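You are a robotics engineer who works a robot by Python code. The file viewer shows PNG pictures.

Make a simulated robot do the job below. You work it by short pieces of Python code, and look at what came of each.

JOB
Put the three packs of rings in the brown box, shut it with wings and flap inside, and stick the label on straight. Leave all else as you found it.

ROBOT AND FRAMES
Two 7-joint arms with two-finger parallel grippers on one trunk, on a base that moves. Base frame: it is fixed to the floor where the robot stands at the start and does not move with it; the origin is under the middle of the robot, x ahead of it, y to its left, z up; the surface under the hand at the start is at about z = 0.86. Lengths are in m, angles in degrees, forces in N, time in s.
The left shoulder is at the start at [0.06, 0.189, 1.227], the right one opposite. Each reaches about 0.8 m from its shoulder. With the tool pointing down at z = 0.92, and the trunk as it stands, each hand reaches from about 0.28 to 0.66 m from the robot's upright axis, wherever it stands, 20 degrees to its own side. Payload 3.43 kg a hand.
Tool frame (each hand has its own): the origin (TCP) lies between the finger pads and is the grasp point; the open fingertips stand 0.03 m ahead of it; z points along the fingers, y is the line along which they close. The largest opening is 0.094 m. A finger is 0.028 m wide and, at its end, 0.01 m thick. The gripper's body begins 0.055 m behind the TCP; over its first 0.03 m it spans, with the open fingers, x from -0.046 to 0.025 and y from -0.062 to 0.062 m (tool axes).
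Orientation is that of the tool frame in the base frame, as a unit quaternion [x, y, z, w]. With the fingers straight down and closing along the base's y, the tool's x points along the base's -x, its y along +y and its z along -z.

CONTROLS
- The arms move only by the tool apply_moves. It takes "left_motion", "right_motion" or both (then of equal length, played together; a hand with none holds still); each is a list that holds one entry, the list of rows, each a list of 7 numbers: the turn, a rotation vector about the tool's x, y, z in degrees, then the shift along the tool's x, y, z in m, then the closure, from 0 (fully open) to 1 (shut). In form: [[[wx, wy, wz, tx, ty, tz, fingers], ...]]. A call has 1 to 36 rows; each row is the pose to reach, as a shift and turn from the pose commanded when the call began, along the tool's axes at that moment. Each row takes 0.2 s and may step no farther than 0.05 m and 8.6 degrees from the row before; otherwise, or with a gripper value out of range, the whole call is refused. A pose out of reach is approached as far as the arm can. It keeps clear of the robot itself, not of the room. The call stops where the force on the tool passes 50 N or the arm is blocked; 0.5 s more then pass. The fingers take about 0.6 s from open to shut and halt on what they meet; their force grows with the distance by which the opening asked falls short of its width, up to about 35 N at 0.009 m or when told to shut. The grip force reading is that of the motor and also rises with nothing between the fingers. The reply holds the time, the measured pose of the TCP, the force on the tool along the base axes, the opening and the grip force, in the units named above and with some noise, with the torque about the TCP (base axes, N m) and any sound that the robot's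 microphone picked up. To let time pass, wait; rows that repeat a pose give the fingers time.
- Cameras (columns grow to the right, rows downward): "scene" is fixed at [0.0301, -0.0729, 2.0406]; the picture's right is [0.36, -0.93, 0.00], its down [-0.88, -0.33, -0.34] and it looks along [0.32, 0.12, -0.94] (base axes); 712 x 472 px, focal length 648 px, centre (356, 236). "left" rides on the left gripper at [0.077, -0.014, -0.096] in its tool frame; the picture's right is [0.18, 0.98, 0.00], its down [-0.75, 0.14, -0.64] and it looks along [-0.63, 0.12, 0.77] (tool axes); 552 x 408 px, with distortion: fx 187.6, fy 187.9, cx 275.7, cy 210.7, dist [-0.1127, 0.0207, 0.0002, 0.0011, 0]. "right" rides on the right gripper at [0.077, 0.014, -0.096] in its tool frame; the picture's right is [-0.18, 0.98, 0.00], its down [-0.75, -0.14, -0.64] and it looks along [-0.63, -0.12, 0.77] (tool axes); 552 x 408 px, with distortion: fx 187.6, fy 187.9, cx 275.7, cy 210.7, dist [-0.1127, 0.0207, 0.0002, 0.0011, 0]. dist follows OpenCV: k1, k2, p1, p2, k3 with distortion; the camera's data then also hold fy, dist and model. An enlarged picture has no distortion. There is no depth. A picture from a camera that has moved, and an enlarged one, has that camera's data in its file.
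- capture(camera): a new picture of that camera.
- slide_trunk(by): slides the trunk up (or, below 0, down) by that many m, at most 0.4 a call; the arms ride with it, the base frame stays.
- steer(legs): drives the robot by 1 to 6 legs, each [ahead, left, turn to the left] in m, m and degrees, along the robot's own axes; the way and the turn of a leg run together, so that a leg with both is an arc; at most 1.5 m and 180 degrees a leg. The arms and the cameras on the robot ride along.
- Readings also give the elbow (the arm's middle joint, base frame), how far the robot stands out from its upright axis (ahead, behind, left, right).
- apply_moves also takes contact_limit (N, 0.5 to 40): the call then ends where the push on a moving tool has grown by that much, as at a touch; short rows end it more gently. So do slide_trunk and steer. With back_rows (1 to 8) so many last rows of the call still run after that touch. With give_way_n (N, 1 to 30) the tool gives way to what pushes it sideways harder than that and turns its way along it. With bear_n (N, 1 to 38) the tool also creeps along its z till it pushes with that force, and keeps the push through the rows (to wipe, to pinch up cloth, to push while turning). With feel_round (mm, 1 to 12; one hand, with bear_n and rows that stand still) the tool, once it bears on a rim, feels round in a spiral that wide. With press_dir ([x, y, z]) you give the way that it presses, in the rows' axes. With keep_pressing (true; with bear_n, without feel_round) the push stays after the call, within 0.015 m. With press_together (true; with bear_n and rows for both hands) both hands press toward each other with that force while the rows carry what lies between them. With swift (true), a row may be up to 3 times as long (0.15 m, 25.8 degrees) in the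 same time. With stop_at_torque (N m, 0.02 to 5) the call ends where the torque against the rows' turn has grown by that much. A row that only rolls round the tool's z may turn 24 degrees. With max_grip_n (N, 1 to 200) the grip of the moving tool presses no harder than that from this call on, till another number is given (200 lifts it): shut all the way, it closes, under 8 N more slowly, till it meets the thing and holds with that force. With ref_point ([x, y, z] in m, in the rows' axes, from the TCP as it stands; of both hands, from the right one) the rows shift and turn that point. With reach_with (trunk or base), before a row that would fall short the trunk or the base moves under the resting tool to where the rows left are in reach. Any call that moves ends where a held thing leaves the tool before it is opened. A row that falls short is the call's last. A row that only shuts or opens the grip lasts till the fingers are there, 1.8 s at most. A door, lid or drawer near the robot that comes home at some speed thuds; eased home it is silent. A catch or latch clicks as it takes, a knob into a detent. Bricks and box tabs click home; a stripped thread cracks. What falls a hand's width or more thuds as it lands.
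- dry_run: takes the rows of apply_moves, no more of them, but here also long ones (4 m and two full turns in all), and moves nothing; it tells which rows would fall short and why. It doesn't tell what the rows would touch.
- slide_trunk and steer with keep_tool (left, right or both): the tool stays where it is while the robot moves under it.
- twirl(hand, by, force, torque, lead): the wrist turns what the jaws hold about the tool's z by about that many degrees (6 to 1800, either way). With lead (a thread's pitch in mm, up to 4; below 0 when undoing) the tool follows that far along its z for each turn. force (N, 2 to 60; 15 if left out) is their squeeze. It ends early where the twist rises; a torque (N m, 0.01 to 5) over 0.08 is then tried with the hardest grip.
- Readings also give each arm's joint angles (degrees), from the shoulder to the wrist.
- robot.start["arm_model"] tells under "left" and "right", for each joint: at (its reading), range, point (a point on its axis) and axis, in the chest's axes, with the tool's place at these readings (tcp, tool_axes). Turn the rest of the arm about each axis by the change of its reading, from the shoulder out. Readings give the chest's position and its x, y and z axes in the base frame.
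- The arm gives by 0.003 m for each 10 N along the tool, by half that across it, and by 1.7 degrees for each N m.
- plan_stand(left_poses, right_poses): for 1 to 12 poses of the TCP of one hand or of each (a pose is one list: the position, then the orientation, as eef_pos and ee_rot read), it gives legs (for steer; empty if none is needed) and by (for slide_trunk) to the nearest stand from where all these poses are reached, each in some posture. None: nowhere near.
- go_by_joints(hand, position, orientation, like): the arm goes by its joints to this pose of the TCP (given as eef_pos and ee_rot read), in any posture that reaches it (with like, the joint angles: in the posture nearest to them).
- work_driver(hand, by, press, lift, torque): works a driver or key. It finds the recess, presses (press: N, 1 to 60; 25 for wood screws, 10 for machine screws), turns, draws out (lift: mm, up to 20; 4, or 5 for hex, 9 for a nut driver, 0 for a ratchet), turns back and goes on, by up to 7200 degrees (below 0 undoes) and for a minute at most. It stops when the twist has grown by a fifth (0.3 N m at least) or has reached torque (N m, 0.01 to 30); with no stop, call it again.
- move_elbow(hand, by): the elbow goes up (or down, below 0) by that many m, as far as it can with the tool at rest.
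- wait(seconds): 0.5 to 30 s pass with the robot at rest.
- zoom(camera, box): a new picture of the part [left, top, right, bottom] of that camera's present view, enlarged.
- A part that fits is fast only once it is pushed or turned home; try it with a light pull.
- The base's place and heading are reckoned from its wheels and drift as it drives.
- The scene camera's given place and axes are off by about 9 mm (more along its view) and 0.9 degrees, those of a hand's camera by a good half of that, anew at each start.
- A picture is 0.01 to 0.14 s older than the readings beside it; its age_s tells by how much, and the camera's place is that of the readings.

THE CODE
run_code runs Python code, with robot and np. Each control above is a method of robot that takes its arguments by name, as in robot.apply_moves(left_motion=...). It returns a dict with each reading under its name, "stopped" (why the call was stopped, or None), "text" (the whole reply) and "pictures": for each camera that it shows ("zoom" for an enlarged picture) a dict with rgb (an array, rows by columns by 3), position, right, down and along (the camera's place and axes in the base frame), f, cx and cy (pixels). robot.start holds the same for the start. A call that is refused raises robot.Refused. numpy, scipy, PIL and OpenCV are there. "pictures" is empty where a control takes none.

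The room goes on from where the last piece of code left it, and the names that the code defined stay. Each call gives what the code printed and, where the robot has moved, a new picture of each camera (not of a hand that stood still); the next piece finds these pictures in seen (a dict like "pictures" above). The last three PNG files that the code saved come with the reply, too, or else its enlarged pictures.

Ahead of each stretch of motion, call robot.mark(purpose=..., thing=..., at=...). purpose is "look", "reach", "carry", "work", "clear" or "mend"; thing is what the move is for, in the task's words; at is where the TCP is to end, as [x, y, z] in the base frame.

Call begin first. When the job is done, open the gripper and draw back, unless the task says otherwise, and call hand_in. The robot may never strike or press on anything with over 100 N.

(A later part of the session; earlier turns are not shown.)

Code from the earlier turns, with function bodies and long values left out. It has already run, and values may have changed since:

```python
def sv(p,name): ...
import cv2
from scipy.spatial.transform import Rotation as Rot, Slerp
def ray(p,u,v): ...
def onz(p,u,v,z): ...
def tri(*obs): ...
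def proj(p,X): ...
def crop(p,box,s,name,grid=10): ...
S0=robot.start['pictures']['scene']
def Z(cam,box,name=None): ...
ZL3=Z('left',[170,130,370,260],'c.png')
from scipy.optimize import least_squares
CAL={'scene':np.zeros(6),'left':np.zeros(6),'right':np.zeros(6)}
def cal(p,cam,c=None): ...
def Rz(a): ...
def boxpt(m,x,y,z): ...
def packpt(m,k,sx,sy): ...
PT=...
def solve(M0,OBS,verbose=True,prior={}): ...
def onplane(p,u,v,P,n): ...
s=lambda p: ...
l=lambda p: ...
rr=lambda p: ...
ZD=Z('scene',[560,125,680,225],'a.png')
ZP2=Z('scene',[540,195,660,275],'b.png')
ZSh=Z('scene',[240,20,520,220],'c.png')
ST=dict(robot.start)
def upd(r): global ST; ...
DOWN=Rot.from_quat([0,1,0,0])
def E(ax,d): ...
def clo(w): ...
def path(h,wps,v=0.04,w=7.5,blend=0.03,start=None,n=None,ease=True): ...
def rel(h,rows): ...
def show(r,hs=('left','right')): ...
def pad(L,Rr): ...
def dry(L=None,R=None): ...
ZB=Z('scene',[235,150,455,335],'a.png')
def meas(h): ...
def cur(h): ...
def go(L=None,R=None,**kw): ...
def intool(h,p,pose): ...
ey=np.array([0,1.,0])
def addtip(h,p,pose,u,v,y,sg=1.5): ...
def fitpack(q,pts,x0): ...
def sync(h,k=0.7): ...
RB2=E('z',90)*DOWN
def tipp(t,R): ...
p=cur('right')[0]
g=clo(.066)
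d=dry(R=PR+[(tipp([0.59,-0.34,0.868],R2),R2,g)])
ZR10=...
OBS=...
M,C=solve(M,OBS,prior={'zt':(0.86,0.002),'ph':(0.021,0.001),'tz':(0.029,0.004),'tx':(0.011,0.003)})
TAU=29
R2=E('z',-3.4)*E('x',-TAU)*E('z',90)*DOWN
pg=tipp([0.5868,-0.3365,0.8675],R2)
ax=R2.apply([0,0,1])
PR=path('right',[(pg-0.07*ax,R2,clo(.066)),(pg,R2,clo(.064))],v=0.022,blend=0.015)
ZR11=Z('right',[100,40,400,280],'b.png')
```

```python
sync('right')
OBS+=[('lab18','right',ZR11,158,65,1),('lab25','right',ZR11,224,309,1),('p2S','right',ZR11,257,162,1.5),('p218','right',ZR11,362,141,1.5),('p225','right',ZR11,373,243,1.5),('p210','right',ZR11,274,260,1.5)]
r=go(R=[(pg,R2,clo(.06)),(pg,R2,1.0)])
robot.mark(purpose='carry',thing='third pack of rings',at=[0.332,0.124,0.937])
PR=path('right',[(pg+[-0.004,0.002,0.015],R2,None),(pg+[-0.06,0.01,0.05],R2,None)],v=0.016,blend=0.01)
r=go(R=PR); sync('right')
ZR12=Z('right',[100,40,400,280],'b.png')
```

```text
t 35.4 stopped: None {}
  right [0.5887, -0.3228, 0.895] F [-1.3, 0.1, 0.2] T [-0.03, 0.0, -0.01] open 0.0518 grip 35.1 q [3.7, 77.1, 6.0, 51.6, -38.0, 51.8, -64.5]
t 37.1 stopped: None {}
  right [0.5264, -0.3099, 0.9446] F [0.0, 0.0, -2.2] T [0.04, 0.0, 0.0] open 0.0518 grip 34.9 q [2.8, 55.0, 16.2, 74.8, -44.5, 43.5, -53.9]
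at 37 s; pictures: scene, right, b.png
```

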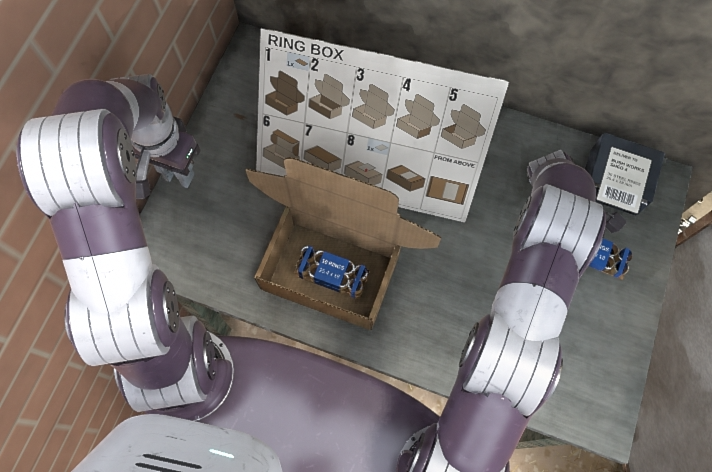

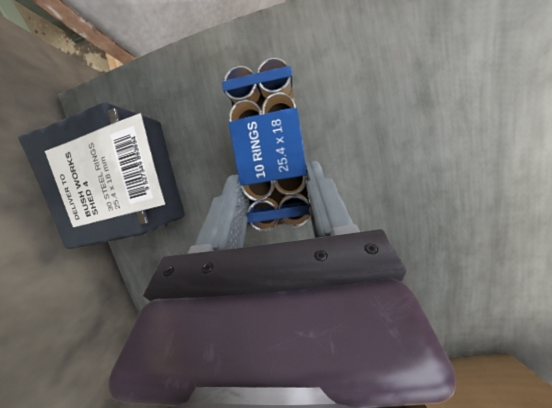

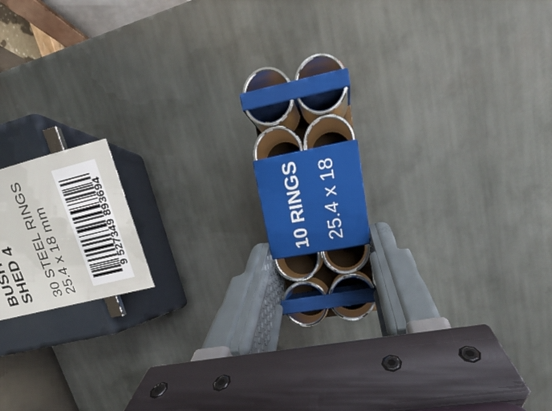

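```python
R3=E('x',-TAU)*E('z',90)*DOWN
PR=path('right',[([0.40,-0.285,1.0],R3,None),([0.328,-0.21,1.01],R3,None),([0.33,0.122,1.007],R3,None),([0.3315,0.124,0.947],R3,None)],v=0.03,blend=0.018)
d=dry(R=PR)
if 'every row' in d['text']:
    r=go(R=PR); sync('right')
    if not r['stopped']: r=go(R=path('right',[([0.332,0.124,0.932],R3,None)],v=0.003,ease=False),contact_limit=3)
```

```text
right hand would fall short: row 18, 19, 20, 21, 22, 23 (row 18: joint 6 at its end (1 is at the shoulder); short by 0.011 m and 0.0 degrees; another posture of the arm reaches the last pose; with reach_with the robot looks for a place from which the rows are in reach)
at 37 s; pictures: scene
```

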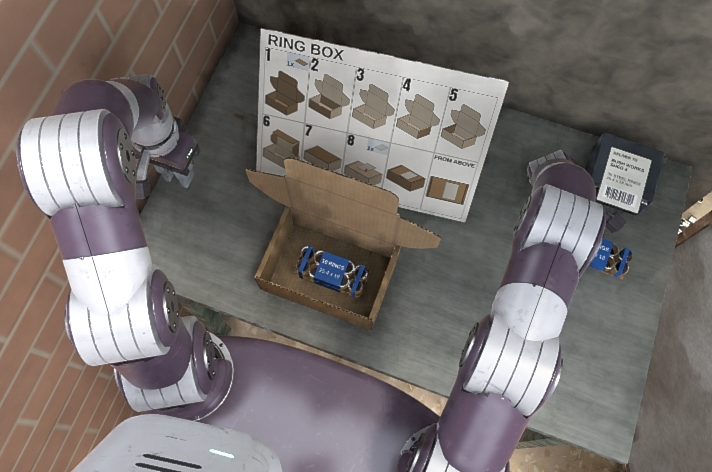

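```python
AM=robot.start['arm_model']
def fk(h,q,chest=None):
    a=AM[h]; Rm=np.eye(3); t=np.zeros(3); pts=[]
    for i in range(7):
        p=np.array(a['point'][i]); ax=np.array(a['axis'][i]); ax=ax/np.linalg.norm(ax)
        pts.append(Rm@p+t)
        Ri=Rot.from_rotvec(ax*np.radians(q[i]-a['at'][i])).as_matrix()
        t=t+Rm@(p-Ri@p); Rm=Rm@Ri
    c=np.array(ST['chest position']) if chest is None else np.array(chest)
    return c+Rm@np.array(a['tcp'])+t, Rot.from_matrix(Rm@np.array(a['tool_axes']).T), np.array(pts)+c
def ik(h,p,Rt,q0,chest=None):
    rg=np.array(AM[h]['range']); q0=np.clip(q0,rg[:,0]+1.1,rg[:,1]-1.1)
    def f(q):
        P,Rr,_=fk(h,q,chest); return np.r_[(P-p)*1000,np.degrees((Rr*Rt.inv()).as_rotvec())*3,(q-q0)*0.03]
    so=least_squares(f,q0,bounds=(rg[:,0]+1,rg[:,1]-1)); return so.x,np.linalg.norm(so.fun[:6])
print(fk('right',ST['right_joint angles'])[0],ST['right_eef_pos'])
# lid geometry from the unhidden scene zoom
HX=M['bx']+M['D']/2-0.0015; HZ=M['zt']+M['H']; BY=M['by']
for ang in (87,88,89,90):
    a=np.radians(ang); H=np.array([HX-0.0015,0,HZ]); u=np.array([-np.cos(a),0,np.sin(a)]); n=np.array([np.sin(a),0,np.cos(a)])
    def f(p,x,y):
        X=onplane(p,x,y,H,n); return (round(float((X-H)@u),3),round(float(X[1]-BY),3))
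    print(ang,[f(s(ZB),*x) for x in[(207,68),(489,163),(215,22),(478,112),(104,50),(108,76),(601,224),(594,248),(540,251),(150,110),(510,247)]],f(l(ZL3),327,228),f(l(ZL3),331,303))
R3=E('x',TAU)*E('z',-90)*DOWN
yaw=lambda d:E('z',d)*E('x',-TAU)*E('z',90)*DOWN
PR=path('right',[([0.40,-0.31,1.0],yaw(-30),None),([0.36,-0.28,1.01],yaw(-100),None),([0.33,-0.17,1.01],yaw(-165),None),([0.33,-0.05,1.01],R3,None),([0.33,0.044,1.007],R3,None),([0.3315,0.046,0.947],R3,None)],v=0.03,blend=0.018)
print(len(PR)); d=dry(R=PR)
q=np.array(ST['right_joint angles'])
for p,Rr,_ in PR[::3]+PR[-1:]:
    q,e=ik('right',p,Rr,q); print(np.round(q),round(e,1),fk('right',q)[2][5])
for dz in (0,0.05,0.1,0.15):
    print(dz,ik('right',np.array([0.33,0.124,1.007]),yaw(0),np.array([-50,45,20,80,-20,50,-30.]),np.array(ST['chest position'])+[0,0,dz]),ik('right',np.array([0.33,0.124,0.935]),yaw(0),np.array([-50,45,20,80,-20,50,-30.]),np.array(ST['chest position'])+[0,0,dz])[1])
```

```text
[ 0.5274 -0.3112  0.9459] [0.5264, -0.3099, 0.9446]
87 [(0.165, 0.087), (0.17, -0.096), (0.247, 0.072), (0.247, -0.085), (0.131, 0.163), (0.08, 0.169), (0.129, -0.171), (0.076, -0.172), (0.028, -0.139), (0.037, 0.146), (0.013, -0.118)] (0.064, 0.17) (0.115, 0.168)
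88 [(0.157, 0.089), (0.161, -0.095), (0.236, 0.075), (0.236, -0.084), (0.124, 0.165), (0.076, 0.171), (0.122, -0.171), (0.072, -0.172), (0.026, -0.139), (0.035, 0.147), (0.012, -0.118)] (0.063, 0.17) (0.113, 0.169)
89 [(0.149, 0.091), (0.154, -0.094), (0.226, 0.078), (0.226, -0.084), (0.118, 0.167), (0.072, 0.172), (0.116, -0.171), (0.068, -0.172), (0.025, -0.139), (0.033, 0.147), (0.011, -0.118)] (0.061, 0.171) (0.111, 0.17)
90 [(0.143, 0.093), (0.147, -0.094), (0.216, 0.08), (0.216, -0.083), (0.113, 0.169), (0.069, 0.173), (0.111, -0.171), (0.065, -0.172), (0.024, -0.139), (0.032, 0.148), (0.011, -0.118)] (0.06, 0.171) (0.109, 0.17)
34
right hand would fall short: row 13, 14, 15, 16 (row 13: joint 6 at its end (1 is at the shoulder); short by 0.004 m and 7.0 degrees; another posture of the arm reaches the last pose; with reach_with the robot looks for a place from which the rows are in reach)
[  3.  54.  17.  76. -44.  44. -52.] 0.0 [ 0.5271 -0.2117  1.1276]
[  4.  41.  21.  90. -41.  45. -39.] 0.0 [ 0.4764 -0.2179  1.1619]
[  6.  36.  22.  95. -31.  50. -29.] 0.0 [ 0.4591 -0.2304  1.1809]
[  9.  44.   8. 101. -20.  54. -20.] 0.1 [ 0.4696 -0.2509  1.184 ]
[ 12.  53. -12. 112. -10.  54.  -9.] 4.3 [ 0.4621 -0.277   1.1882]
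[ 15.  52. -12. 115.   1.  54.   1.] 2.5 [ 0.4486 -0.2963  1.1899]
[ 16.  49. -11. 120.  14.  50.  11.] 0.0 [ 0.4237 -0.2934  1.1893]
[ 16.  45.  -8. 129.  32.  41.  16.] 0.0 [ 0.3845 -0.2806  1.1893]
[  9.  40.  -5. 137.  58.  32.  14.] 0.0 [ 0.3489 -0.2353  1.1893]
[ -9.  37.  -0. 139.  89.  29.  10.] 0.0 [ 0.331  -0.1492  1.1892]
[-25.  39.  -1. 134. 101.  27.  16.] 0.0 [ 0.33   -0.0633  1.1844]
[-27.  48.   5. 127. 116.  29.   1.] 0.0 [ 0.3315 -0.0534  1.1263]
[-27.  48.   5. 127. 116.  29.   1.] 0.0 [ 0.3315 -0.0534  1.1263]
0 (array([-56.5818,  57.9576, -12.1183,  98.4543, -18.5096,  54.    , -20.9895]), np.float64(25.329597053669335)) 13.396337709731451
0.05 (array([-56.71  ,  66.2687, -12.0065,  92.8909, -18.6589,  54.    , -20.0419]), np.float64(16.464824185520495)) 8.359212402978292
0.1 (array([-56.7996,  74.6774, -11.8179,  86.3146, -18.7778,  54.    , -19.3646]), np.float64(10.241341914231073)) 6.075189919285601
0.15 (array([-56.8516,  83.1799, -11.5685,  78.7084, -18.8496,  54.    , -18.9765]), np.float64(6.7346924569354885)) 6.680569965044355
at 37 s; pictures: scene
```

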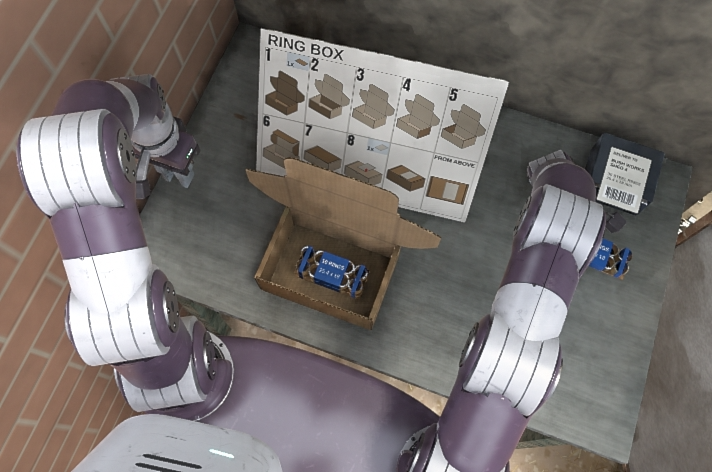

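```python
Rfull=E('x',-TAU)*E('z',90)*DOWN
far_tool=Rfull.inv().apply([0,-0.0394-0.0645,0.8595-0.8945])   # far bottom edge of pack, tool axes
def pose3(lean,zfar,yfar=0.0225,x=0.3315):
    Rr=E('x',-lean)*E('z',90)*DOWN; return np.array([x,yfar,zfar])-Rr.apply(far_tool),Rr,None
for lean in (27,26,25,24,23):
    PR=path('right',[pose3(24,0.96,-0.39,0.40),pose3(20,0.965,-0.31,0.328),pose3(19,0.96,0.02,0.33),pose3(lean,0.912),pose3(lean,0.90)],v=0.03,blend=0.015)
    print(lean,PR[-1][0]); d=dry(R=PR)
```

```text
27 [0.3315 0.1251 0.9386]
right hand would fall short: row 22, 23, 24 (row 22: joint 6 at its end (1 is at the shoulder); short by 0.024 m and 3.0 degrees; another posture of the arm reaches the last pose; with reach_with the robot looks for a place from which the rows are in reach)
26 [0.3315 0.1244 0.9404]
right hand would fall short: row 22, 23, 24 (row 22: joint 3, 6 at its end (1 is at the shoulder); short by 0.009 m and 2.0 degrees; another posture of the arm reaches the last pose; with reach_with the robot looks for a place from which the rows are in reach)
25 [0.3315 0.1237 0.9422]
right hand would fall short: row 23, 24 (row 23: joint 3, 6 at its end (1 is at the shoulder); short by 0.025 m and 3.0 degrees; another posture of the arm reaches the last pose; with reach_with the robot looks for a place from which the rows are in reach)
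24 [0.3315 0.123  0.9439]
every row is in reach
23 [0.3315 0.1222 0.9457]
every row is in reach
at 37 s; pictures: scene
```

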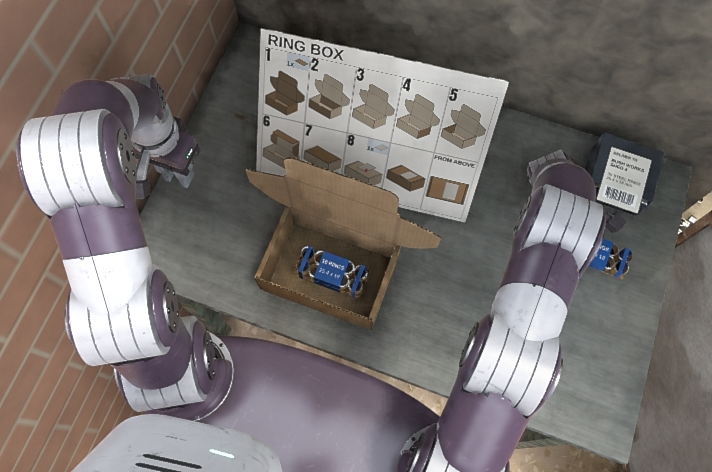

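```python
PR=path('right',[pose3(24,0.96,-0.39,0.40),pose3(20,0.965,-0.31,0.328),pose3(19,0.962,0.022,0.33),pose3(23,0.915,0.026)],v=0.03,blend=0.015)
PR2=path('right',[pose3(23,0.893,0.026)],v=0.004,ease=False,start=PR[-1])
d=dry(R=PR+PR2[1::2])
if 'every row' in d['text']:
    r=go(R=PR); sync('right'); ZR13=Z('right',[150,20,390,260],'b.png'); ZL13=Z('left',[0,0,220,200],'a.png')
```

```text
right hand would fall short: row 23 (row 23: joint 6 at its end (1 is at the shoulder); short by 0.009 m and 1.0 degrees; another posture of the arm reaches the last pose; with reach_with the robot looks for a place from which the rows are in reach)
at 37 s; pictures: scene
```

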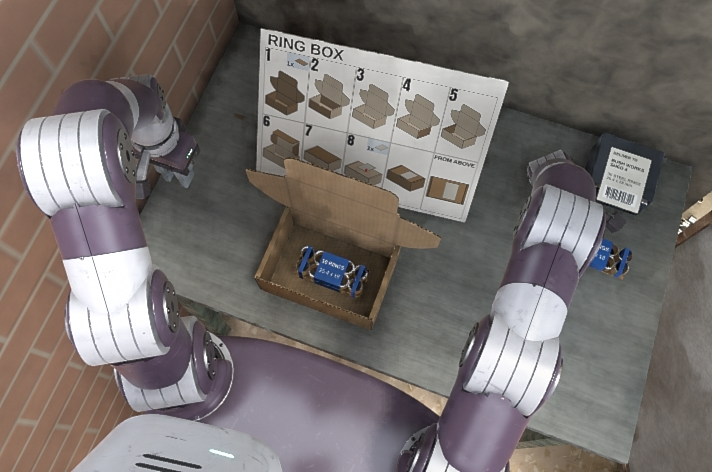

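```python
PR=path('right',[pose3(24,0.96,-0.39,0.40),pose3(19,0.965,-0.31,0.328),pose3(18,0.962,0.022,0.33),pose3(21,0.915,0.025)],v=0.03,blend=0.015)
PR2=path('right',[pose3(23,0.893,0.025)],v=0.004,ease=False,start=PR[-1])
d=dry(R=PR+PR2[1::2])
if 'every row' in d['text']:
    r=go(R=PR); sync('right'); ZR13=Z('right',[150,20,390,260],'b.png'); ZL13=Z('left',[0,0,220,200],'a.png')
```

```text
every row is in reach
t 42.1 stopped: None {}
  right [0.333, 0.1209, 0.9616] F [-0.7, -0.3, -1.7] T [0.1, 0.01, -0.03] open 0.0518 grip 35.2 q [-54.7, 50.8, 16.2, 76.8, -15.1, 54.5, -24.2]
at 42 s; pictures: scene, right, b.png, a.png
```

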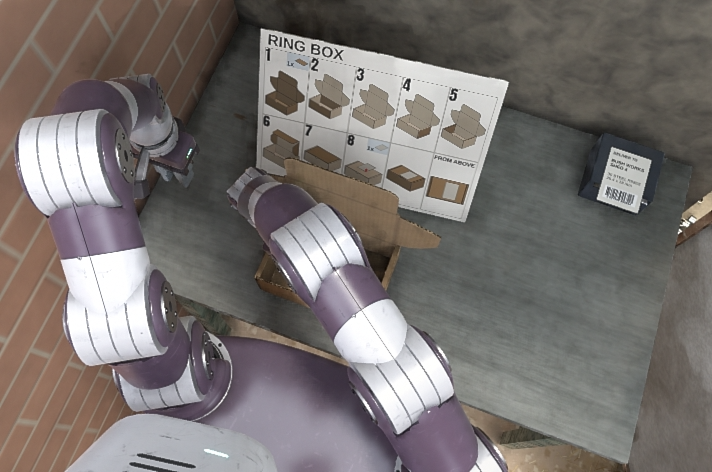

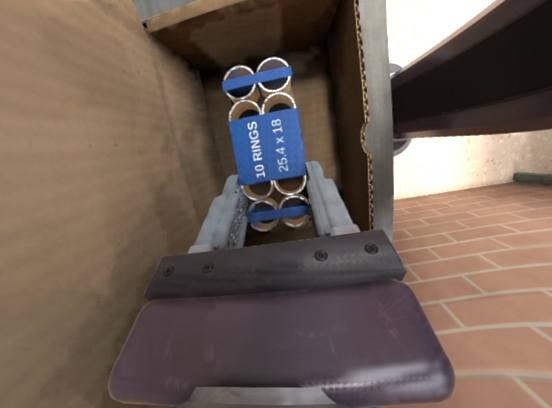

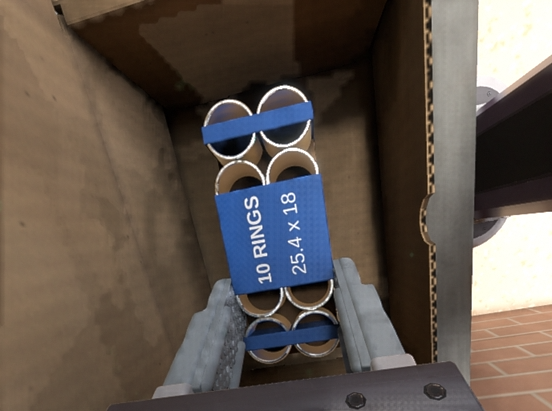

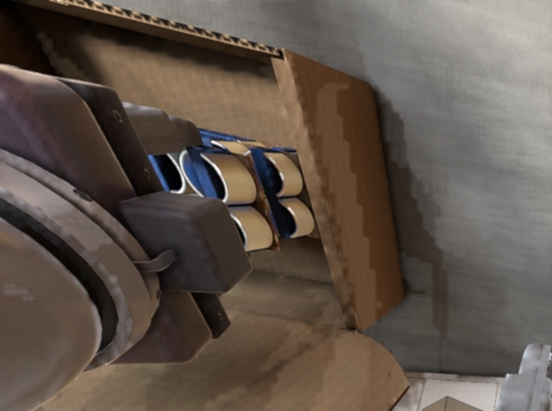

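```python
PR2=path('right',[pose3(23,0.8925,0.025)],v=0.004,ease=False)
r=go(R=PR2,contact_limit=9); ZL13=Z('left',[0,0,220,200],'a.png')
```

```text
t 44.1 stopped: None {}
  right [0.3323, 0.1277, 0.9389] F [-0.3, -0.2, 6.5] T [-0.68, 0.03, -0.04] open 0.0518 grip 35.3 q [-55.7, 57.7, 12.4, 74.2, -15.9, 56.9, -22.9]
at 44 s; pictures: scene, right, a.png
```

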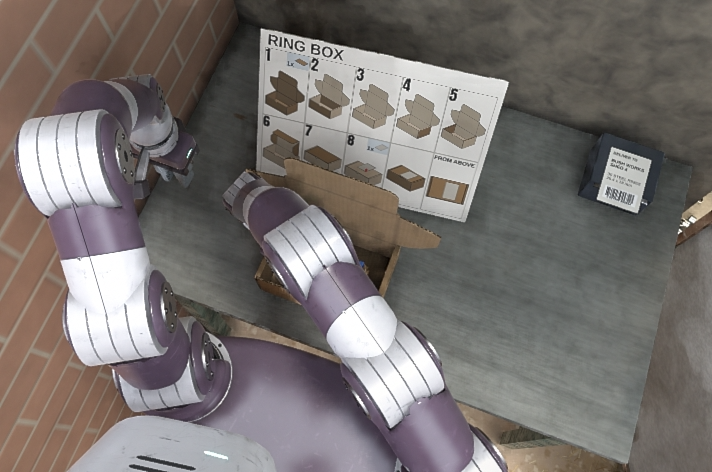

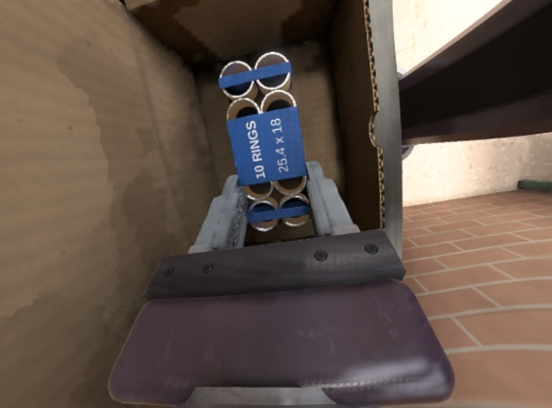

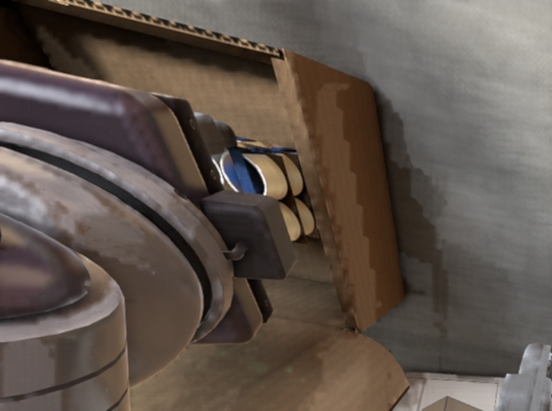

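```python
HX=0.4025; HZ=0.943; BY=0.0886; LL=0.143
def crease(al): a=np.radians(al); return np.array([HX-LL*np.cos(a),0,HZ+LL*np.sin(a)])
def fork(al,ph,r=0.035,y=0.025,be=45,back=0,g=None):
    Rr=E('y',-(ph-(al-90)))*E('x',be)*E('z',90)*DOWN
    t=crease(al)+E('y',-(ph-(al-90))).apply([0,y,r])
    return tipp(t,Rr)-back*Rr.apply([0,0,1]),Rr,g
ch=np.array(ST['chest position'])
for be in (45,60):
  for dz in (0,0.15):
    print('be',be,'dz',dz)
    for q0 in ([0,20,20,110,-110,-50,60.],[0,20,20,110,50,50,-130.]):
        q=np.array(q0)
        for al,ph in((90,0),(92,20),(94,40),(96,60),(99,80),(102,105),(105,130)):
            p,Rr,_=fork(al,ph,be=be); q,e=ik('right',p,Rr,q,ch+[0,0,dz]); print('  ',al,ph,np.round(q),round(e,1),fk('right',q,ch+[0,0,dz])[2][5])
```

```text
be 45 dz 0
   90 0 [  -8.   15.   19.  110. -116.  -51.   48.] 0.0 [ 0.4025 -0.1412  1.2872]
   92 20 [ -9.   2.  31. 116. -95. -42.  19.] 0.0 [ 0.3454 -0.1412  1.2773]
   94 40 [-11. -13.  51. 116. -68. -41. -17.] 0.0 [ 0.2943 -0.1412  1.2485]
   96 60 [-13. -17.  64. 117. -44. -53. -51.] 0.0 [ 0.2547 -0.1412  1.2035]
   99 80 [-15. -16.  79. 110. -33. -71. -72.] 0.0 [ 0.2346 -0.1411  1.1498]
   102 105 [-15.  -4.  94.  91. -30. -93. -93.] 0.0 [ 0.2313 -0.1411  1.0724]
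   105 130 [ -13.   21.   94.   69.  -36. -111. -111.] 0.0 [ 0.2571 -0.1411  0.9962]
   90 0 [  -8.   15.   19.  110.   64.   51. -132.] 0.0 [ 0.4026 -0.1411  1.2872]
   92 20 [  -9.    2.   32.  116.   85.   42. -161.] 0.0 [ 0.3454 -0.1411  1.2773]
   94 40 [ -11.  -17.   57.  105.   90.   38. -171.] 24.1 [ 0.32   -0.1361  1.2695]
   96 60 [ -14.  -17.   57.  103.   85.   32. -171.] 74.4 [ 0.3242 -0.1197  1.278 ]
   99 80 [ -19.  -17.   59.   99.   80.   24. -171.] 119.4 [ 0.3275 -0.095   1.2804]
   102 105 [ -31.  -17.   63.   94.   73.    3. -171.] 172.4 [ 0.3095 -0.0372  1.2702]
   105 130 [ -13.   21.   94.   69.  -35. -111. -111.] 0.1 [ 0.2571 -0.1411  0.9962]
be 45 dz 0.15
   90 0 [ -8.  31.  35.  99. -98. -45.  22.] 0.0 [ 0.4026 -0.1412  1.2872]
   92 20 [ -9.  19.  52. 100. -72. -44. -13.] 0.0 [ 0.3454 -0.1412  1.2773]
   94 40 [-11.  13.  67.  99. -49. -54. -45.] 0.0 [ 0.2943 -0.1411  1.2484]
   96 60 [-13.  15.  79.  92. -36. -71. -67.] 0.0 [ 0.2547 -0.1411  1.2035]
   99 80 [-15.  25.  87.  80. -31. -87. -83.] 0.0 [ 0.2346 -0.1411  1.1498]
   102 105 [ -15.   46.   88.   59.  -31. -103.  -99.] 0.0 [ 0.2313 -0.1411  1.0724]
   105 130 [ -13.   71.   78.   38.  -36. -113. -113.] 0.0 [ 0.2571 -0.1411  0.9962]
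   90 0 [  -8.   31.   36.   98.   82.   45. -158.] 0.0 [ 0.4026 -0.1411  1.2872]
   92 20 [  -9.   -5.   90.   72.   92.   42. -171.] 0.1 [ 0.3455 -0.1411  1.2774]
   94 40 [ -12.  -12.   94.   70.   89.   36. -171.] 46.6 [ 0.3416 -0.1277  1.291 ]
   96 60 [ -16.  -15.   94.   70.   85.   29. -171.] 96.2 [ 0.3391 -0.1062  1.3041]
   99 80 [ -22.  -15.   94.   68.   80.   19. -171.] 140.8 [ 0.3359 -0.0777  1.3099]
   102 105 [ -33.  -11.   94.   65.   72.    0. -171.] 193.7 [ 0.3162 -0.0232  1.3012]
   105 130 [ -13.   69.   87.   26.  -35. -110. -110.] 0.1 [ 0.2571 -0.1411  0.9962]
be 60 dz 0
   90 0 [  -1.   19.   25.  109. -104.  -63.   32.] 0.0 [ 0.4025 -0.1785  1.2385]
   92 20 [ -2.  11.  33. 114. -91. -59.   5.] 0.0 [ 0.3604 -0.1785  1.231 ]
   94 40 [ -2.   5.  43. 116. -77. -61. -23.] 0.0 [ 0.3229 -0.1785  1.2091]
   96 60 [ -2.   3.  54. 115. -66. -69. -50.] 0.0 [ 0.2941 -0.1785  1.1749]
   99 80 [ -2.   5.  64. 109. -60. -79. -71.] 0.0 [ 0.2806 -0.1785  1.1339]
   102 105 [ -2.  14.  73.  96. -58. -93. -95.] 0.0 [ 0.2799 -0.1785  1.0749]
   105 130 [  -2.   27.   77.   78.  -61. -103. -114.] 0.0 [ 0.3012 -0.1785  1.0167]
   90 0 [  -4.   34.  -11.  132.   80.   54. -151.] 22.3 [ 0.3872 -0.1619  1.2549]
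   92 20 [  -4.    5.   37.  112.   89.   54. -171.] 14.0 [ 0.3539 -0.1669  1.2434]
   94 40 [  -4.  -17.   71.   90.   85.   54. -171.] 30.2 [ 0.3471 -0.1657  1.2371]
   96 60 [  -5.  -17.   77.   80.   78.   54. -171.] 76.3 [ 0.3678 -0.1589  1.2375]
   99 80 [  -7.  -17.   93.   57.   73.   54. -171.] 117.1 [ 0.3957 -0.145   1.2188]
   102 105 [ -10.  -17.   94.   50.   65.   51. -171.] 167.9 [ 0.4069 -0.1279  1.2373]
   105 130 [  -2.   17.   94.   64.  -59. -100. -107.] 0.1 [ 0.3012 -0.1784  1.0167]
be 60 dz 0.15
   90 0 [ -1.  40.  36.  95. -94. -60.  11.] 0.0 [ 0.4025 -0.1785  1.2385]
   92 20 [ -2.  33.  46.  98. -80. -61. -17.] 0.0 [ 0.3604 -0.1785  1.231 ]
   94 40 [ -2.  31.  55.  97. -68. -67. -43.] 0.0 [ 0.3228 -0.1785  1.2091]
   96 60 [ -2.  34.  64.  92. -61. -77. -66.] 0.0 [ 0.2941 -0.1785  1.1749]
   99 80 [ -2.  41.  69.  83. -58. -87. -83.] 0.0 [ 0.2806 -0.1785  1.1339]
   102 105 [  -2.   54.   70.   68.  -59.  -98. -102.] 0.0 [ 0.2799 -0.1785  1.0749]
   105 130 [  -2.   69.   66.   51.  -62. -105. -118.] 0.0 [ 0.3012 -0.1785  1.0167]
   90 0 [  -4.   44.   21.  107.   89.   54. -171.] 17.4 [ 0.3995 -0.1662  1.2558]
   92 20 [  -4.    1.   94.   60.   88.   54. -171.] 15.0 [ 0.3602 -0.1666  1.2466]
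   94 40 [  -4.    2.   94.   56.   82.   54. -171.] 55.4 [ 0.3768 -0.1636  1.2552]
   96 60 [  -6.    3.   94.   51.   76.   52. -171.] 103.2 [ 0.3918 -0.1521  1.2642]
   99 80 [ -10.    2.   94.   49.   70.   45. -171.] 146.2 [ 0.3989 -0.1268  1.2762]
   102 105 [ -22.   -4.   94.   54.   62.   22. -171.] 197.1 [ 0.3711 -0.0622  1.2957]
   105 130 [  -2.   64.   85.   29.  -60. -101. -110.] 0.1 [ 0.3011 -0.1784  1.0168]
at 44 s; pictures: none, as the robot has not moved
```

```python
BE=57
p0,r0=cur('right'); g=clo(.066)
for pit in (10,18,26):
    PR=path('right',[([0.33,0.115,1.0],E('x',-15)*RB2,g),([0.33,0.02,1.06],E('y',-pit*0.6)*E('x',-10)*RB2,clo(.04)),([0.335,-0.10,1.12],E('y',-pit)*E('x',3)*RB2,clo(.03)),([0.37,-0.11,1.16],E('y',-pit*0.5)*E('x',35)*RB2,None),fork(90,0,be=BE,back=0.06)],blend=0.02)
    PF=path('right',[fork(90,0,be=BE)]+[fork(90+ph*0.1,ph,be=BE) for ph in range(10,131,10)],start=PR[-1])
    print(pit,len(PR),len(PF)); d=dry(R=PR+PF[2::2])
```

```text
10 17 19
right hand would fall short: row 15, 16, 17, 18, 20, 21, 22, 23, 24, 25, 26 (row 15: joint 6 at its end (1 is at the shoulder); short by 0.017 m and 6.0 degrees; another posture of the arm reaches the last pose; with reach_with the robot looks for a place from which the rows are in reach)
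18 17 19
right hand would fall short: row 15, 16, 17, 18, 20, 21, 22, 23, 24, 25, 26 (row 15: joint 6 at its end (1 is at the shoulder); short by 0.013 m and 5.0 degrees; another posture of the arm reaches the last pose; with reach_with the robot looks for a place from which the rows are in reach)
26 18 19
right hand would fall short: row 10, 11, 12, 13, 14, 15, 16, 17, 18, 19, 21, 22, 23, 24, 25, 26, 27 (row 10: joint 4 at its end (1 is at the shoulder); short by 0.009 m and 5.0 degrees; another posture of the arm reaches the last pose; with reach_with the robot looks for a place from which the rows are in reach)
at 44 s; pictures: scene
```

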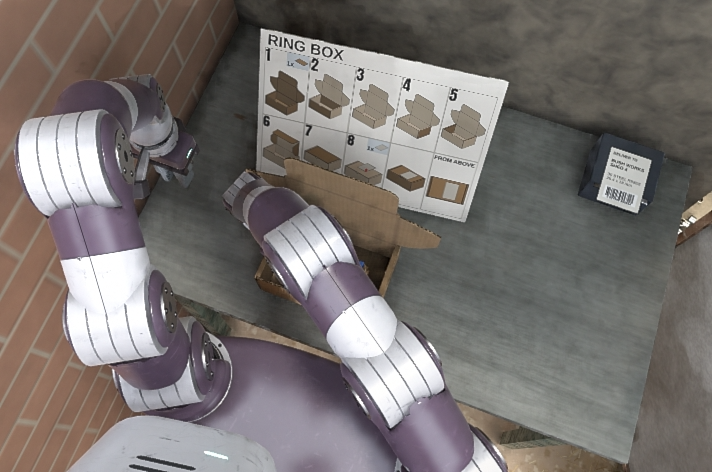

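```python
from scipy.spatial import cKDTree
def bx(x0,x1,y0,y1,z0,z1,st=0.005):
    g=[np.linspace(a,b,max(2,int((b-a)/st)+1)) for a,b in((x0,x1),(y0,y1),(z0,z1))]
    P=np.stack(np.meshgrid(*g,indexing='ij'),-1); m=np.ones(P.shape[:3],bool); m[1:-1,1:-1,1:-1]=False; return P[m]
def handpts(h,o):
    f=[]
    for sg in(1,-1):
        for a in(bx(-.012,.012,o/2,o/2+.008,.005,.029,.003),bx(-.015,.015,o/2,o/2+.013,-.035,.005,.004),bx(-.02,.02,o/2,o/2+.016,-.055,-.035)): f.append(a*[1,sg,1])
    cy=-0.014 if h=='left' else 0.014
    th=np.linspace(0,6.28,30); cyl=np.array([[.045*np.cos(t),.045*np.sin(t),z] for t in th for z in np.arange(-.25,-.11,.01)])
    b=[bx(-.027,.027,-.056,.056,-.115,-.055),bx(-.047,-.025,-.013,.013,-.095,-.06),bx(.06,.10,cy-.018,cy+.018,-.125,-.083),bx(.03,.08,cy-.008,cy+.008,-.135,-.115),cyl]
    return np.vstack(f),np.vstack(b)
WO=np.array([(0.003,0),(0.011,0.022),(0.024,0.043),(0.032,0.052),(0.048,0.066),(0.065,0.076),(0.111,0.075),(0.141,0)])
from matplotlib.path import Path as MP
```

```text
Traceback (most recent call last):
  File "code34", line 15, in <module>
    from matplotlib.path import Path as MP
ModuleNotFoundError: No module named 'matplotlib'
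at 44 s; pictures: none, as the robot has not moved
```

```python
gs=np.stack(np.meshgrid(np.arange(0,.145,.003),np.arange(0,.078,.003)),-1).reshape(-1,2)
WG=np.array([p for p in gs if cv2.pointPolygonTest((WO*1000).astype(np.float32),(float(p[0]*1000),float(p[1]*1000)),False)>=0])
HW=0.096; FL=0.072
def lidax(al): a=np.radians(al); return np.array([-np.cos(a),0,np.sin(a)]),np.array([-np.sin(a),0,-np.cos(a)])  # along lid, inner normal
def wingpt(sg,al,ps,s_,w_,off=0):
    u,n=lidax(al); p=np.radians(ps); d=sg*ey*np.cos(p)+n*np.sin(p); o=sg*ey*np.sin(p)-n*np.cos(p)
    return np.array([HX,BY+sg*HW,HZ])+np.multiply.outer(s_,u)+np.multiply.outer(w_,d)+off*o
def flappt(al,ph,r_,y_,off=0):
    u,n=lidax(al); u2,n2=lidax(al-ph); return np.array([HX,BY,HZ])+LL*u+np.multiply.outer(r_,u2)+np.multiply.outer(y_,ey)-off*n2
def boxparts(al,ph,pl,pr):
    u,n=lidax(al); g=np.stack(np.meshgrid(np.arange(0,LL+.001,.004),np.arange(-HW,HW+.001,.004)),-1).reshape(-1,2)
    f=np.stack(np.meshgrid(np.arange(0,FL+.001,.003),np.arange(-HW,HW+.001,.004)),-1).reshape(-1,2)
    w=bx(HX-0.143,HX+.002,BY-.11,BY+.11,0.86,HZ,.004); w=w[(w[:,2]<HZ-1e-6)|(np.abs(w[:,1]-BY)>0.1)|(w[:,0]<HX-0.141)]
    return dict(lid=np.array([HX,BY,HZ])+np.outer(g[:,0],u)+np.outer(g[:,1],ey),flap=flappt(al,ph,f[:,0],f[:,1]),wl=wingpt(1,al,pl,WG[:,0],WG[:,1]),wr=wingpt(-1,al,pr,WG[:,0],WG[:,1]),walls=w)
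def clear(h,p,Rr,o,state):
    f,b=handpts(h,o); F=Rr.apply(f)+p; B=Rr.apply(b)+p; tf=cKDTree(F); tb=cKDTree(B)
    out={k:(int(round(tf.query(v)[0].min()*1000)),int(round(tb.query(v)[0].min()*1000))) for k,v in boxparts(*state).items()}
    out['zmin']=round(float(B[:,2].min()),3); out['ymax']=round(float(np.abs(B[:,1]).max()),3); return out
RA=E('x',-12)*RB2; pA=np.array([0.325,0.06,1.03])
qA,e=ik('right',pA,RA,np.array(ST['right_joint angles'])); print(qA,e)
pB,RB_,_=fork(90,0,be=BE,back=0.075)
qB,e=ik('right',pB,RB_,np.array([-1,19,25,109,-104,-63,32.])); print(qB,e,pB)
for t in np.linspace(0,1,11):
    p,Rr,_=fk('right',qA+(qB-qA)*t); print(round(t,1),p,clear('right',p,Rr,0.02,(90,0,0,0)))
for ph in (0,45,90,110,130):
    p,Rr,_=fork(90+ph*.1,ph,be=BE); print(ph,clear('right',p,Rr,0.006,(90+ph*.1,ph,0,0)))
```

```text
[-47.5467  30.3562  16.3163 101.2325 -12.1298  41.7209 -32.7173] 0.020841859872407806
[   7.9709   14.15     20.0385  109.1694 -116.7825  -68.4404   39.527 ] 0.007798599089826626 [ 0.4025 -0.0631  1.1782]
0.0 [0.325 0.06  1.03 ] {'lid': (51, 21), 'flap': (52, 21), 'wl': (107, 86), 'wr': (75, 57), 'walls': (74, 136), 'zmin': 1.078, 'ymax': 0.156}
0.1 [0.3858 0.0521 1.0366] {'lid': (0, 10), 'flap': (1, 0), 'wl': (108, 82), 'wr': (42, 40), 'walls': (70, 147), 'zmin': 1.077, 'ymax': 0.122}
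0.2 [0.4372 0.0447 1.0503] {'lid': (1, 12), 'flap': (1, 0), 'wl': (118, 95), 'wr': (33, 28), 'walls': (81, 144), 'zmin': 1.082, 'ymax': 0.092}
0.3 [0.477  0.0376 1.0686] {'lid': (32, 6), 'flap': (26, 0), 'wl': (134, 121), 'wr': (38, 19), 'walls': (116, 147), 'zmin': 1.088, 'ymax': 0.079}
0.4 [0.5035 0.0305 1.089 ] {'lid': (60, 29), 'flap': (50, 1), 'wl': (155, 140), 'wr': (60, 29), 'walls': (150, 157), 'zmin': 1.098, 'ymax': 0.099}
0.5 [0.5164 0.0226 1.1092] {'lid': (78, 48), 'flap': (62, 11), 'wl': (172, 162), 'wr': (78, 47), 'walls': (175, 172), 'zmin': 1.11, 'ymax': 0.121}
0.6 [0.5157 0.0129 1.1274] {'lid': (88, 61), 'flap': (62, 24), 'wl': (182, 185), 'wr': (88, 60), 'walls': (189, 185), 'zmin': 1.113, 'ymax': 0.159}
0.7 [0.5024 0.0003 1.1429] {'lid': (91, 73), 'flap': (57, 27), 'wl': (185, 211), 'wr': (90, 71), 'walls': (194, 198), 'zmin': 1.117, 'ymax': 0.196}
0.8 [ 0.4778 -0.0162  1.1558] {'lid': (78, 91), 'flap': (49, 40), 'wl': (190, 241), 'wr': (77, 86), 'walls': (193, 214), 'zmin': 1.122, 'ymax': 0.231}
0.9 [ 0.4438 -0.0372  1.167 ] {'lid': (63, 122), 'flap': (27, 77), 'wl': (205, 278), 'wr': (62, 108), 'walls': (197, 232), 'zmin': 1.129, 'ymax': 0.265}
1.0 [ 0.4025 -0.0631  1.1782] {'lid': (80, 155), 'flap': (30, 113), 'wl': (234, 315), 'wr': (78, 135), 'walls': (211, 257), 'zmin': 1.14, 'ymax': 0.297}
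0 {'lid': (29, 82), 'flap': (3, 38), 'wl': (161, 241), 'wr': (37, 61), 'walls': (171, 187), 'zmin': 1.099, 'ymax': 0.234}
45 {'lid': (28, 81), 'flap': (3, 38), 'wl': (161, 240), 'wr': (36, 55), 'walls': (158, 156), 'zmin': 1.074, 'ymax': 0.234}
90 {'lid': (26, 79), 'flap': (3, 38), 'wl': (161, 240), 'wr': (35, 42), 'walls': (131, 102), 'zmin': 1.038, 'ymax': 0.234}
110 {'lid': (20, 65), 'flap': (3, 38), 'wl': (159, 230), 'wr': (29, 35), 'walls': (107, 70), 'zmin': 1.007, 'ymax': 0.234}
130 {'lid': (13, 47), 'flap': (3, 38), 'wl': (156, 221), 'wr': (18, 9), 'walls': (79, 43), 'zmin': 0.954, 'ymax': 0.234}
at 44 s; pictures: none, as the robot has not moved
```

```python
def dryq(L=None,R=None):
    L,R,n=pad(L,R); idx=np.unique(np.round(np.linspace(0,n-1,min(n,36))).astype(int)); a={}
    if L: a['left_motion']=rel('left',[L[i] for i in idx])
    if R: a['right_motion']=rel('right',[R[i] for i in idx])
    return robot.dry_run(**a)['text']
OKS=[]
for pit in (12,17,22,28):
  for yc in (-0.06,-0.14):
    PR=path('right',[([0.33,0.115,1.0],E('x',-18)*RB2,g),([0.335,yc+0.04,1.01],E('y',-pit)*E('x',-14)*RB2,clo(.04)),([0.34,yc,1.03],E('y',-pit)*E('x',18)*RB2,clo(.03)),([0.365,-0.08,1.15],E('y',-pit*0.4)*E('x',45)*RB2,None),fork(90,0,be=BE,back=0.06)],blend=0.02)
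    PF=path('right',[fork(90,0,be=BE)]+[fork(90+ph*0.1,ph,be=BE) for ph in range(10,131,10)],start=PR[-1])
    t=dryq(R=PR+PF[2::2]); print(pit,yc,len(PR),t[:170])
    if 'every' in t: OKS.append((pit,yc,PR))
```

```text
12 -0.06 17 every row is in reach
12 -0.14 19 every row is in reach
17 -0.06 17 every row is in reach
17 -0.14 19 every row is in reach
22 -0.06 17 right hand would fall short: row 10, 11, 12, 13, 14, 15, 16 (row 10: joint 2 at its end (1 is at the shoulder); short by 0.011 m and 7.0 degrees; another posture of the a
22 -0.14 19 right hand would fall short: row 11, 12, 13, 14, 15, 16, 17, 18 (row 11: joint 2 at its end (1 is at the shoulder); short by 0.009 m and 6.0 degrees; another posture of t
28 -0.06 18 right hand would fall short: row 10, 11, 12, 13, 14, 15, 16, 17, 18, 19, 20, 21, 22, 23, 24, 25, 26, 27 (row 10: joint 2, 5 at its end (1 is at the shoulder); short by 0.
28 -0.14 20 right hand would fall short: row 11, 12, 13, 14, 15, 16, 17, 18, 19, 20, 21, 22, 23, 24, 25, 26, 27, 28, 29 (row 11: joint 2, 5 at its end (1 is at the shoulder); short b
at 44 s; pictures: scene
```

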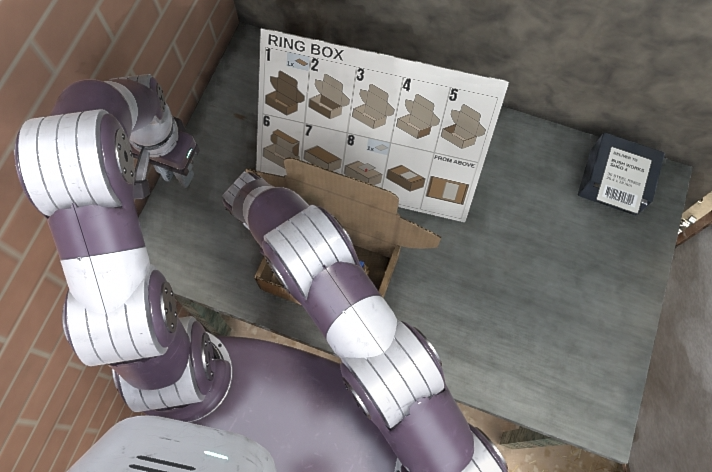

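```python
pit,yc=14,-0.07
PR=path('right',[([0.33,0.12,1.0],E('x',-18)*RB2,g),([0.335,yc+0.04,1.01],E('y',-pit)*E('x',-14)*RB2,clo(.04)),([0.34,yc,1.03],E('y',-pit)*E('x',18)*RB2,clo(.03)),([0.365,-0.08,1.15],E('y',-pit*0.4)*E('x',45)*RB2,None),fork(90,0,be=BE,back=0.06)],blend=0.02,v=0.035,w=6.5)
for p,Rr,gg in PR[::2]: print(p,clear('right',p,Rr,(1-gg)*.094,(90,0,0,0)))
PF=path('right',[fork(90,0,be=BE)]+[fork(90+ph*0.1,ph,be=BE) for ph in range(10,131,10)],start=PR[-1])
t=dryq(R=PR+PF[2::2]); print(t)
if 'every' in t:
    robot.mark(purpose='clear',thing='third pack of rings',at=[0.33,0.12,1.0])
    r=go(R=[(p0,r0,g)])
    robot.mark(purpose='reach',thing='flap of the box lid',at=fork(90,0,be=BE)[0].tolist())
    r=go(R=PR); sync('right'); ZB2=Z('scene',[235,150,455,335],'a.png')
```

```text
[0.3312 0.1238 0.9497] {'lid': (49, 15), 'flap': (92, 25), 'wl': (54, 15), 'wr': (125, 97), 'walls': (47, 45), 'zmin': 0.988, 'ymax': 0.259}
[0.3305 0.1037 1.0009] {'lid': (25, 17), 'flap': (36, 18), 'wl': (52, 31), 'wr': (96, 86), 'walls': (41, 102), 'zmin': 1.044, 'ymax': 0.222}
[0.3328 0.0346 1.0057] {'lid': (30, 21), 'flap': (40, 24), 'wl': (121, 102), 'wr': (40, 38), 'walls': (44, 101), 'zmin': 1.043, 'ymax': 0.145}
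[ 0.3351 -0.0289  1.0107] {'lid': (34, 24), 'flap': (48, 27), 'wl': (187, 165), 'wr': (33, 25), 'walls': (31, 101), 'zmin': 1.044, 'ymax': 0.108}
[ 0.3372 -0.0472  1.0186] {'lid': (42, 27), 'flap': (50, 27), 'wl': (216, 196), 'wr': (33, 25), 'walls': (43, 115), 'zmin': 1.058, 'ymax': 0.147}
[ 0.3392 -0.0634  1.0267] {'lid': (51, 50), 'flap': (62, 48), 'wl': (232, 226), 'wr': (33, 37), 'walls': (58, 131), 'zmin': 1.059, 'ymax': 0.188}
[ 0.3467 -0.0727  1.0623] {'lid': (51, 83), 'flap': (60, 66), 'wl': (236, 253), 'wr': (26, 69), 'walls': (97, 173), 'zmin': 1.087, 'ymax': 0.22}
[ 0.3582 -0.0773  1.1171] {'lid': (52, 129), 'flap': (47, 86), 'wl': (237, 287), 'wr': (34, 108), 'walls': (149, 223), 'zmin': 1.117, 'ymax': 0.265}
[ 0.3796 -0.0685  1.1578] {'lid': (67, 151), 'flap': (31, 103), 'wl': (233, 307), 'wr': (61, 128), 'walls': (188, 250), 'zmin': 1.133, 'ymax': 0.288}
[ 0.4025 -0.0505  1.17  ] {'lid': (68, 140), 'flap': (20, 98), 'wl': (220, 300), 'wr': (67, 120), 'walls': (201, 243), 'zmin': 1.131, 'ymax': 0.285}
every row is in reach
t 45.7 stopped: None {}
  right [0.3324, 0.1261, 0.9392] F [-0.1, 0.2, -0.1] T [-0.02, 0.02, 0.02] open 0.066 grip 0.0 q [-55.6, 61.5, 4.1, 79.5, -16.1, 56.0, -22.6]
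right ended off the aim by [-0.0003  0.0053  0.005 ]
t 49.9 stopped: None {}
  right [0.4022, -0.0452, 1.175] F [0.0, 0.9, -0.6] T [-0.01, 0.01, 0.02] open 0.0304 grip 0.1 q [4.6, 18.9, 10.3, 116.4, -114.0, -64.7, 38.4]
at 50 s; pictures: scene, right, a.png
```

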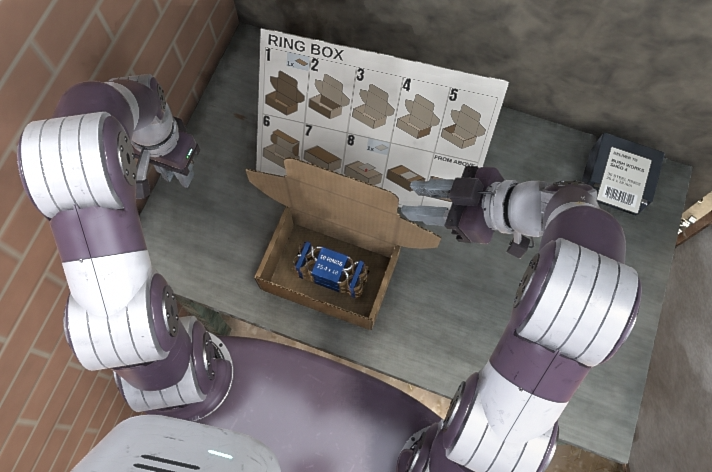

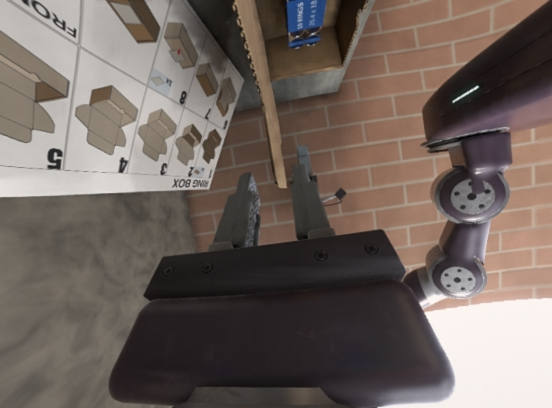

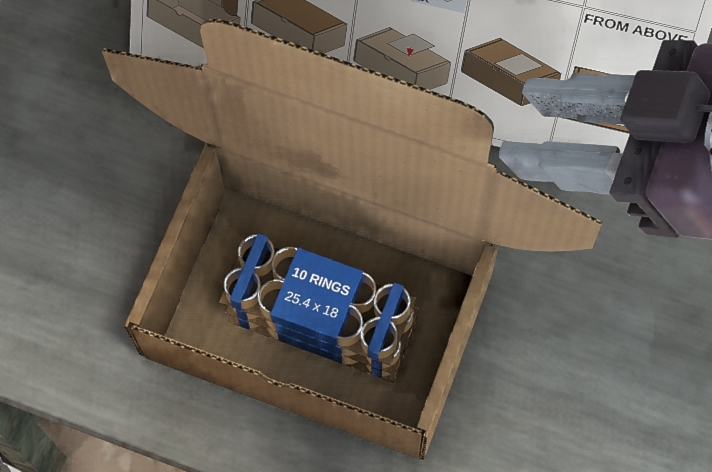

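```python
ZR14=Z('right',[190,0,370,210],'a.png'); ZL14=Z('left',[0,120,220,290],'b.png'); ZS14=Z('scene',[365,165,475,260],'c.png')
q=rr(ZR14); print(q['position'])
print([onplane(rr(seen['right']),u,v,[0,y,0],ey) for u,v,y in[(283,186,0.022),(266,88,-0.007),(246,10,-0.04)]])
```

```text
[ 0.3854 -0.1753  1.1665]
[array([0.3982, 0.022 , 1.1605]), array([ 0.3978, -0.007 ,  1.0725]), array([ 0.4011, -0.04  ,  1.0273])]
at 50 s; pictures: a.png, b.png, c.png
```

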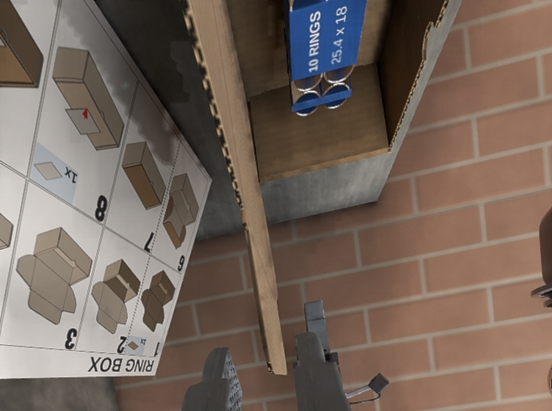

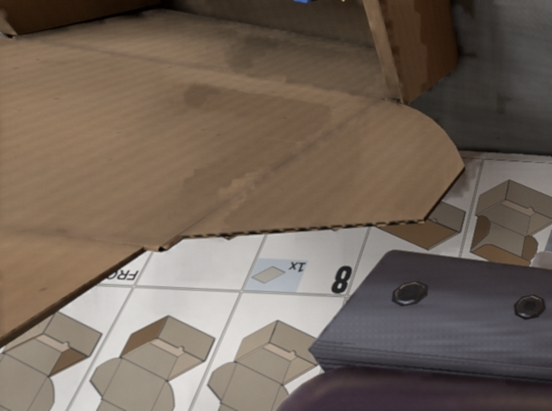

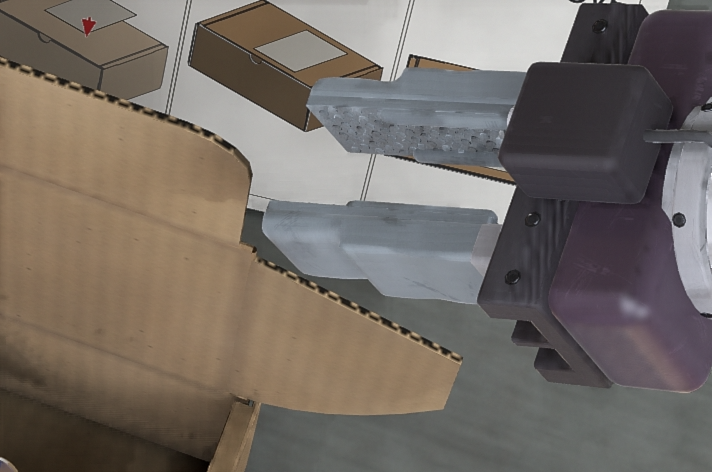

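```python
print('lidTL',tri((s(ZB2),206,67),(l(ZL14),160,250)))
print('wing a',tri((s(ZB2),103,50),(l(ZL14),427,221),(l(ZL3),331,303)))
print('wing b',tri((s(ZB2),108,77),(l(ZL14),466,171),(l(ZL3),327,228)))
print('hinge',tri((s(ZB2),209,144),(l(ZL14),404,104)))
print('flap far top',onplane(q,280,374,[0,0.16,0],ey),onplane(q,280,374,[0,0.02,0],ey),'far crease',onplane(q,277,290,[0,0.185,0],ey),'rim',onplane(q,259,180,[0,0.189,0],ey),onplane(q,389,150,[0,0.189,0],ey))
```

```text
lidTL (array([0.404 , 0.1838, 1.0824]), [0.0007, 0.0007])
wing a (array([0.4045, 0.26  , 1.0489]), [0.0004, 0.0006, 0.0005])
wing b (array([0.4023, 0.2611, 1.0067]), [0.002, 0.0022, 0.0035])
hinge (array([0.4048, 0.1965, 0.9422]), [0.0011, 0.0011])
flap far top [0.4083 0.16   1.16  ] [0.3988 0.02   1.1627] far crease [0.3993 0.185  1.0675] rim [0.4012 0.189  0.9487] [0.2639 0.189  0.9496]
at 50 s; pictures: none, as the robot has not moved
```

```python
HX=0.404; LL=0.141
robot.mark(purpose='reach',thing='flap of the box lid',at=fork(90,0,be=BE)[0].tolist())
PF=path('right',[fork(90,0,be=BE,back=0.02,g=clo(.022)),fork(90,0,be=BE,g=clo(.014))],v=0.025); PF.append((PF[-1][0],PF[-1][1],clo(.006)))
r=go(R=PF); sync('right')
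robot.mark(purpose='work',thing='flap of the box lid',at=fork(103,130,be=BE)[0].tolist())
r=go(R=path('right',[fork(90+ph*0.1,ph,be=BE) for ph in range(5,71,5)],w=6,blend=0.005))
ZB3=Z('scene',[235,150,455,335],'a.png')
```

```text
t 51.5 stopped: None {}
  right [0.4046, -0.0017, 1.1334] F [-0.4, -0.7, -0.1] T [0.03, 0.0, 0.0] open 0.0063 grip 26.9 q [-2.4, 23.7, 14.2, 115.1, -104.4, -60.1, 31.5]
t 54.4 stopped: None {}
  right [0.3759, 0.0017, 1.1077] F [-1.0, -2.4, 3.8] T [-0.09, 0.08, -0.02] open 0.0063 grip 26.8 q [-4.7, 10.8, 47.8, 122.2, -54.7, -76.0, -67.7]
at 54 s; pictures: scene, right, a.png
```

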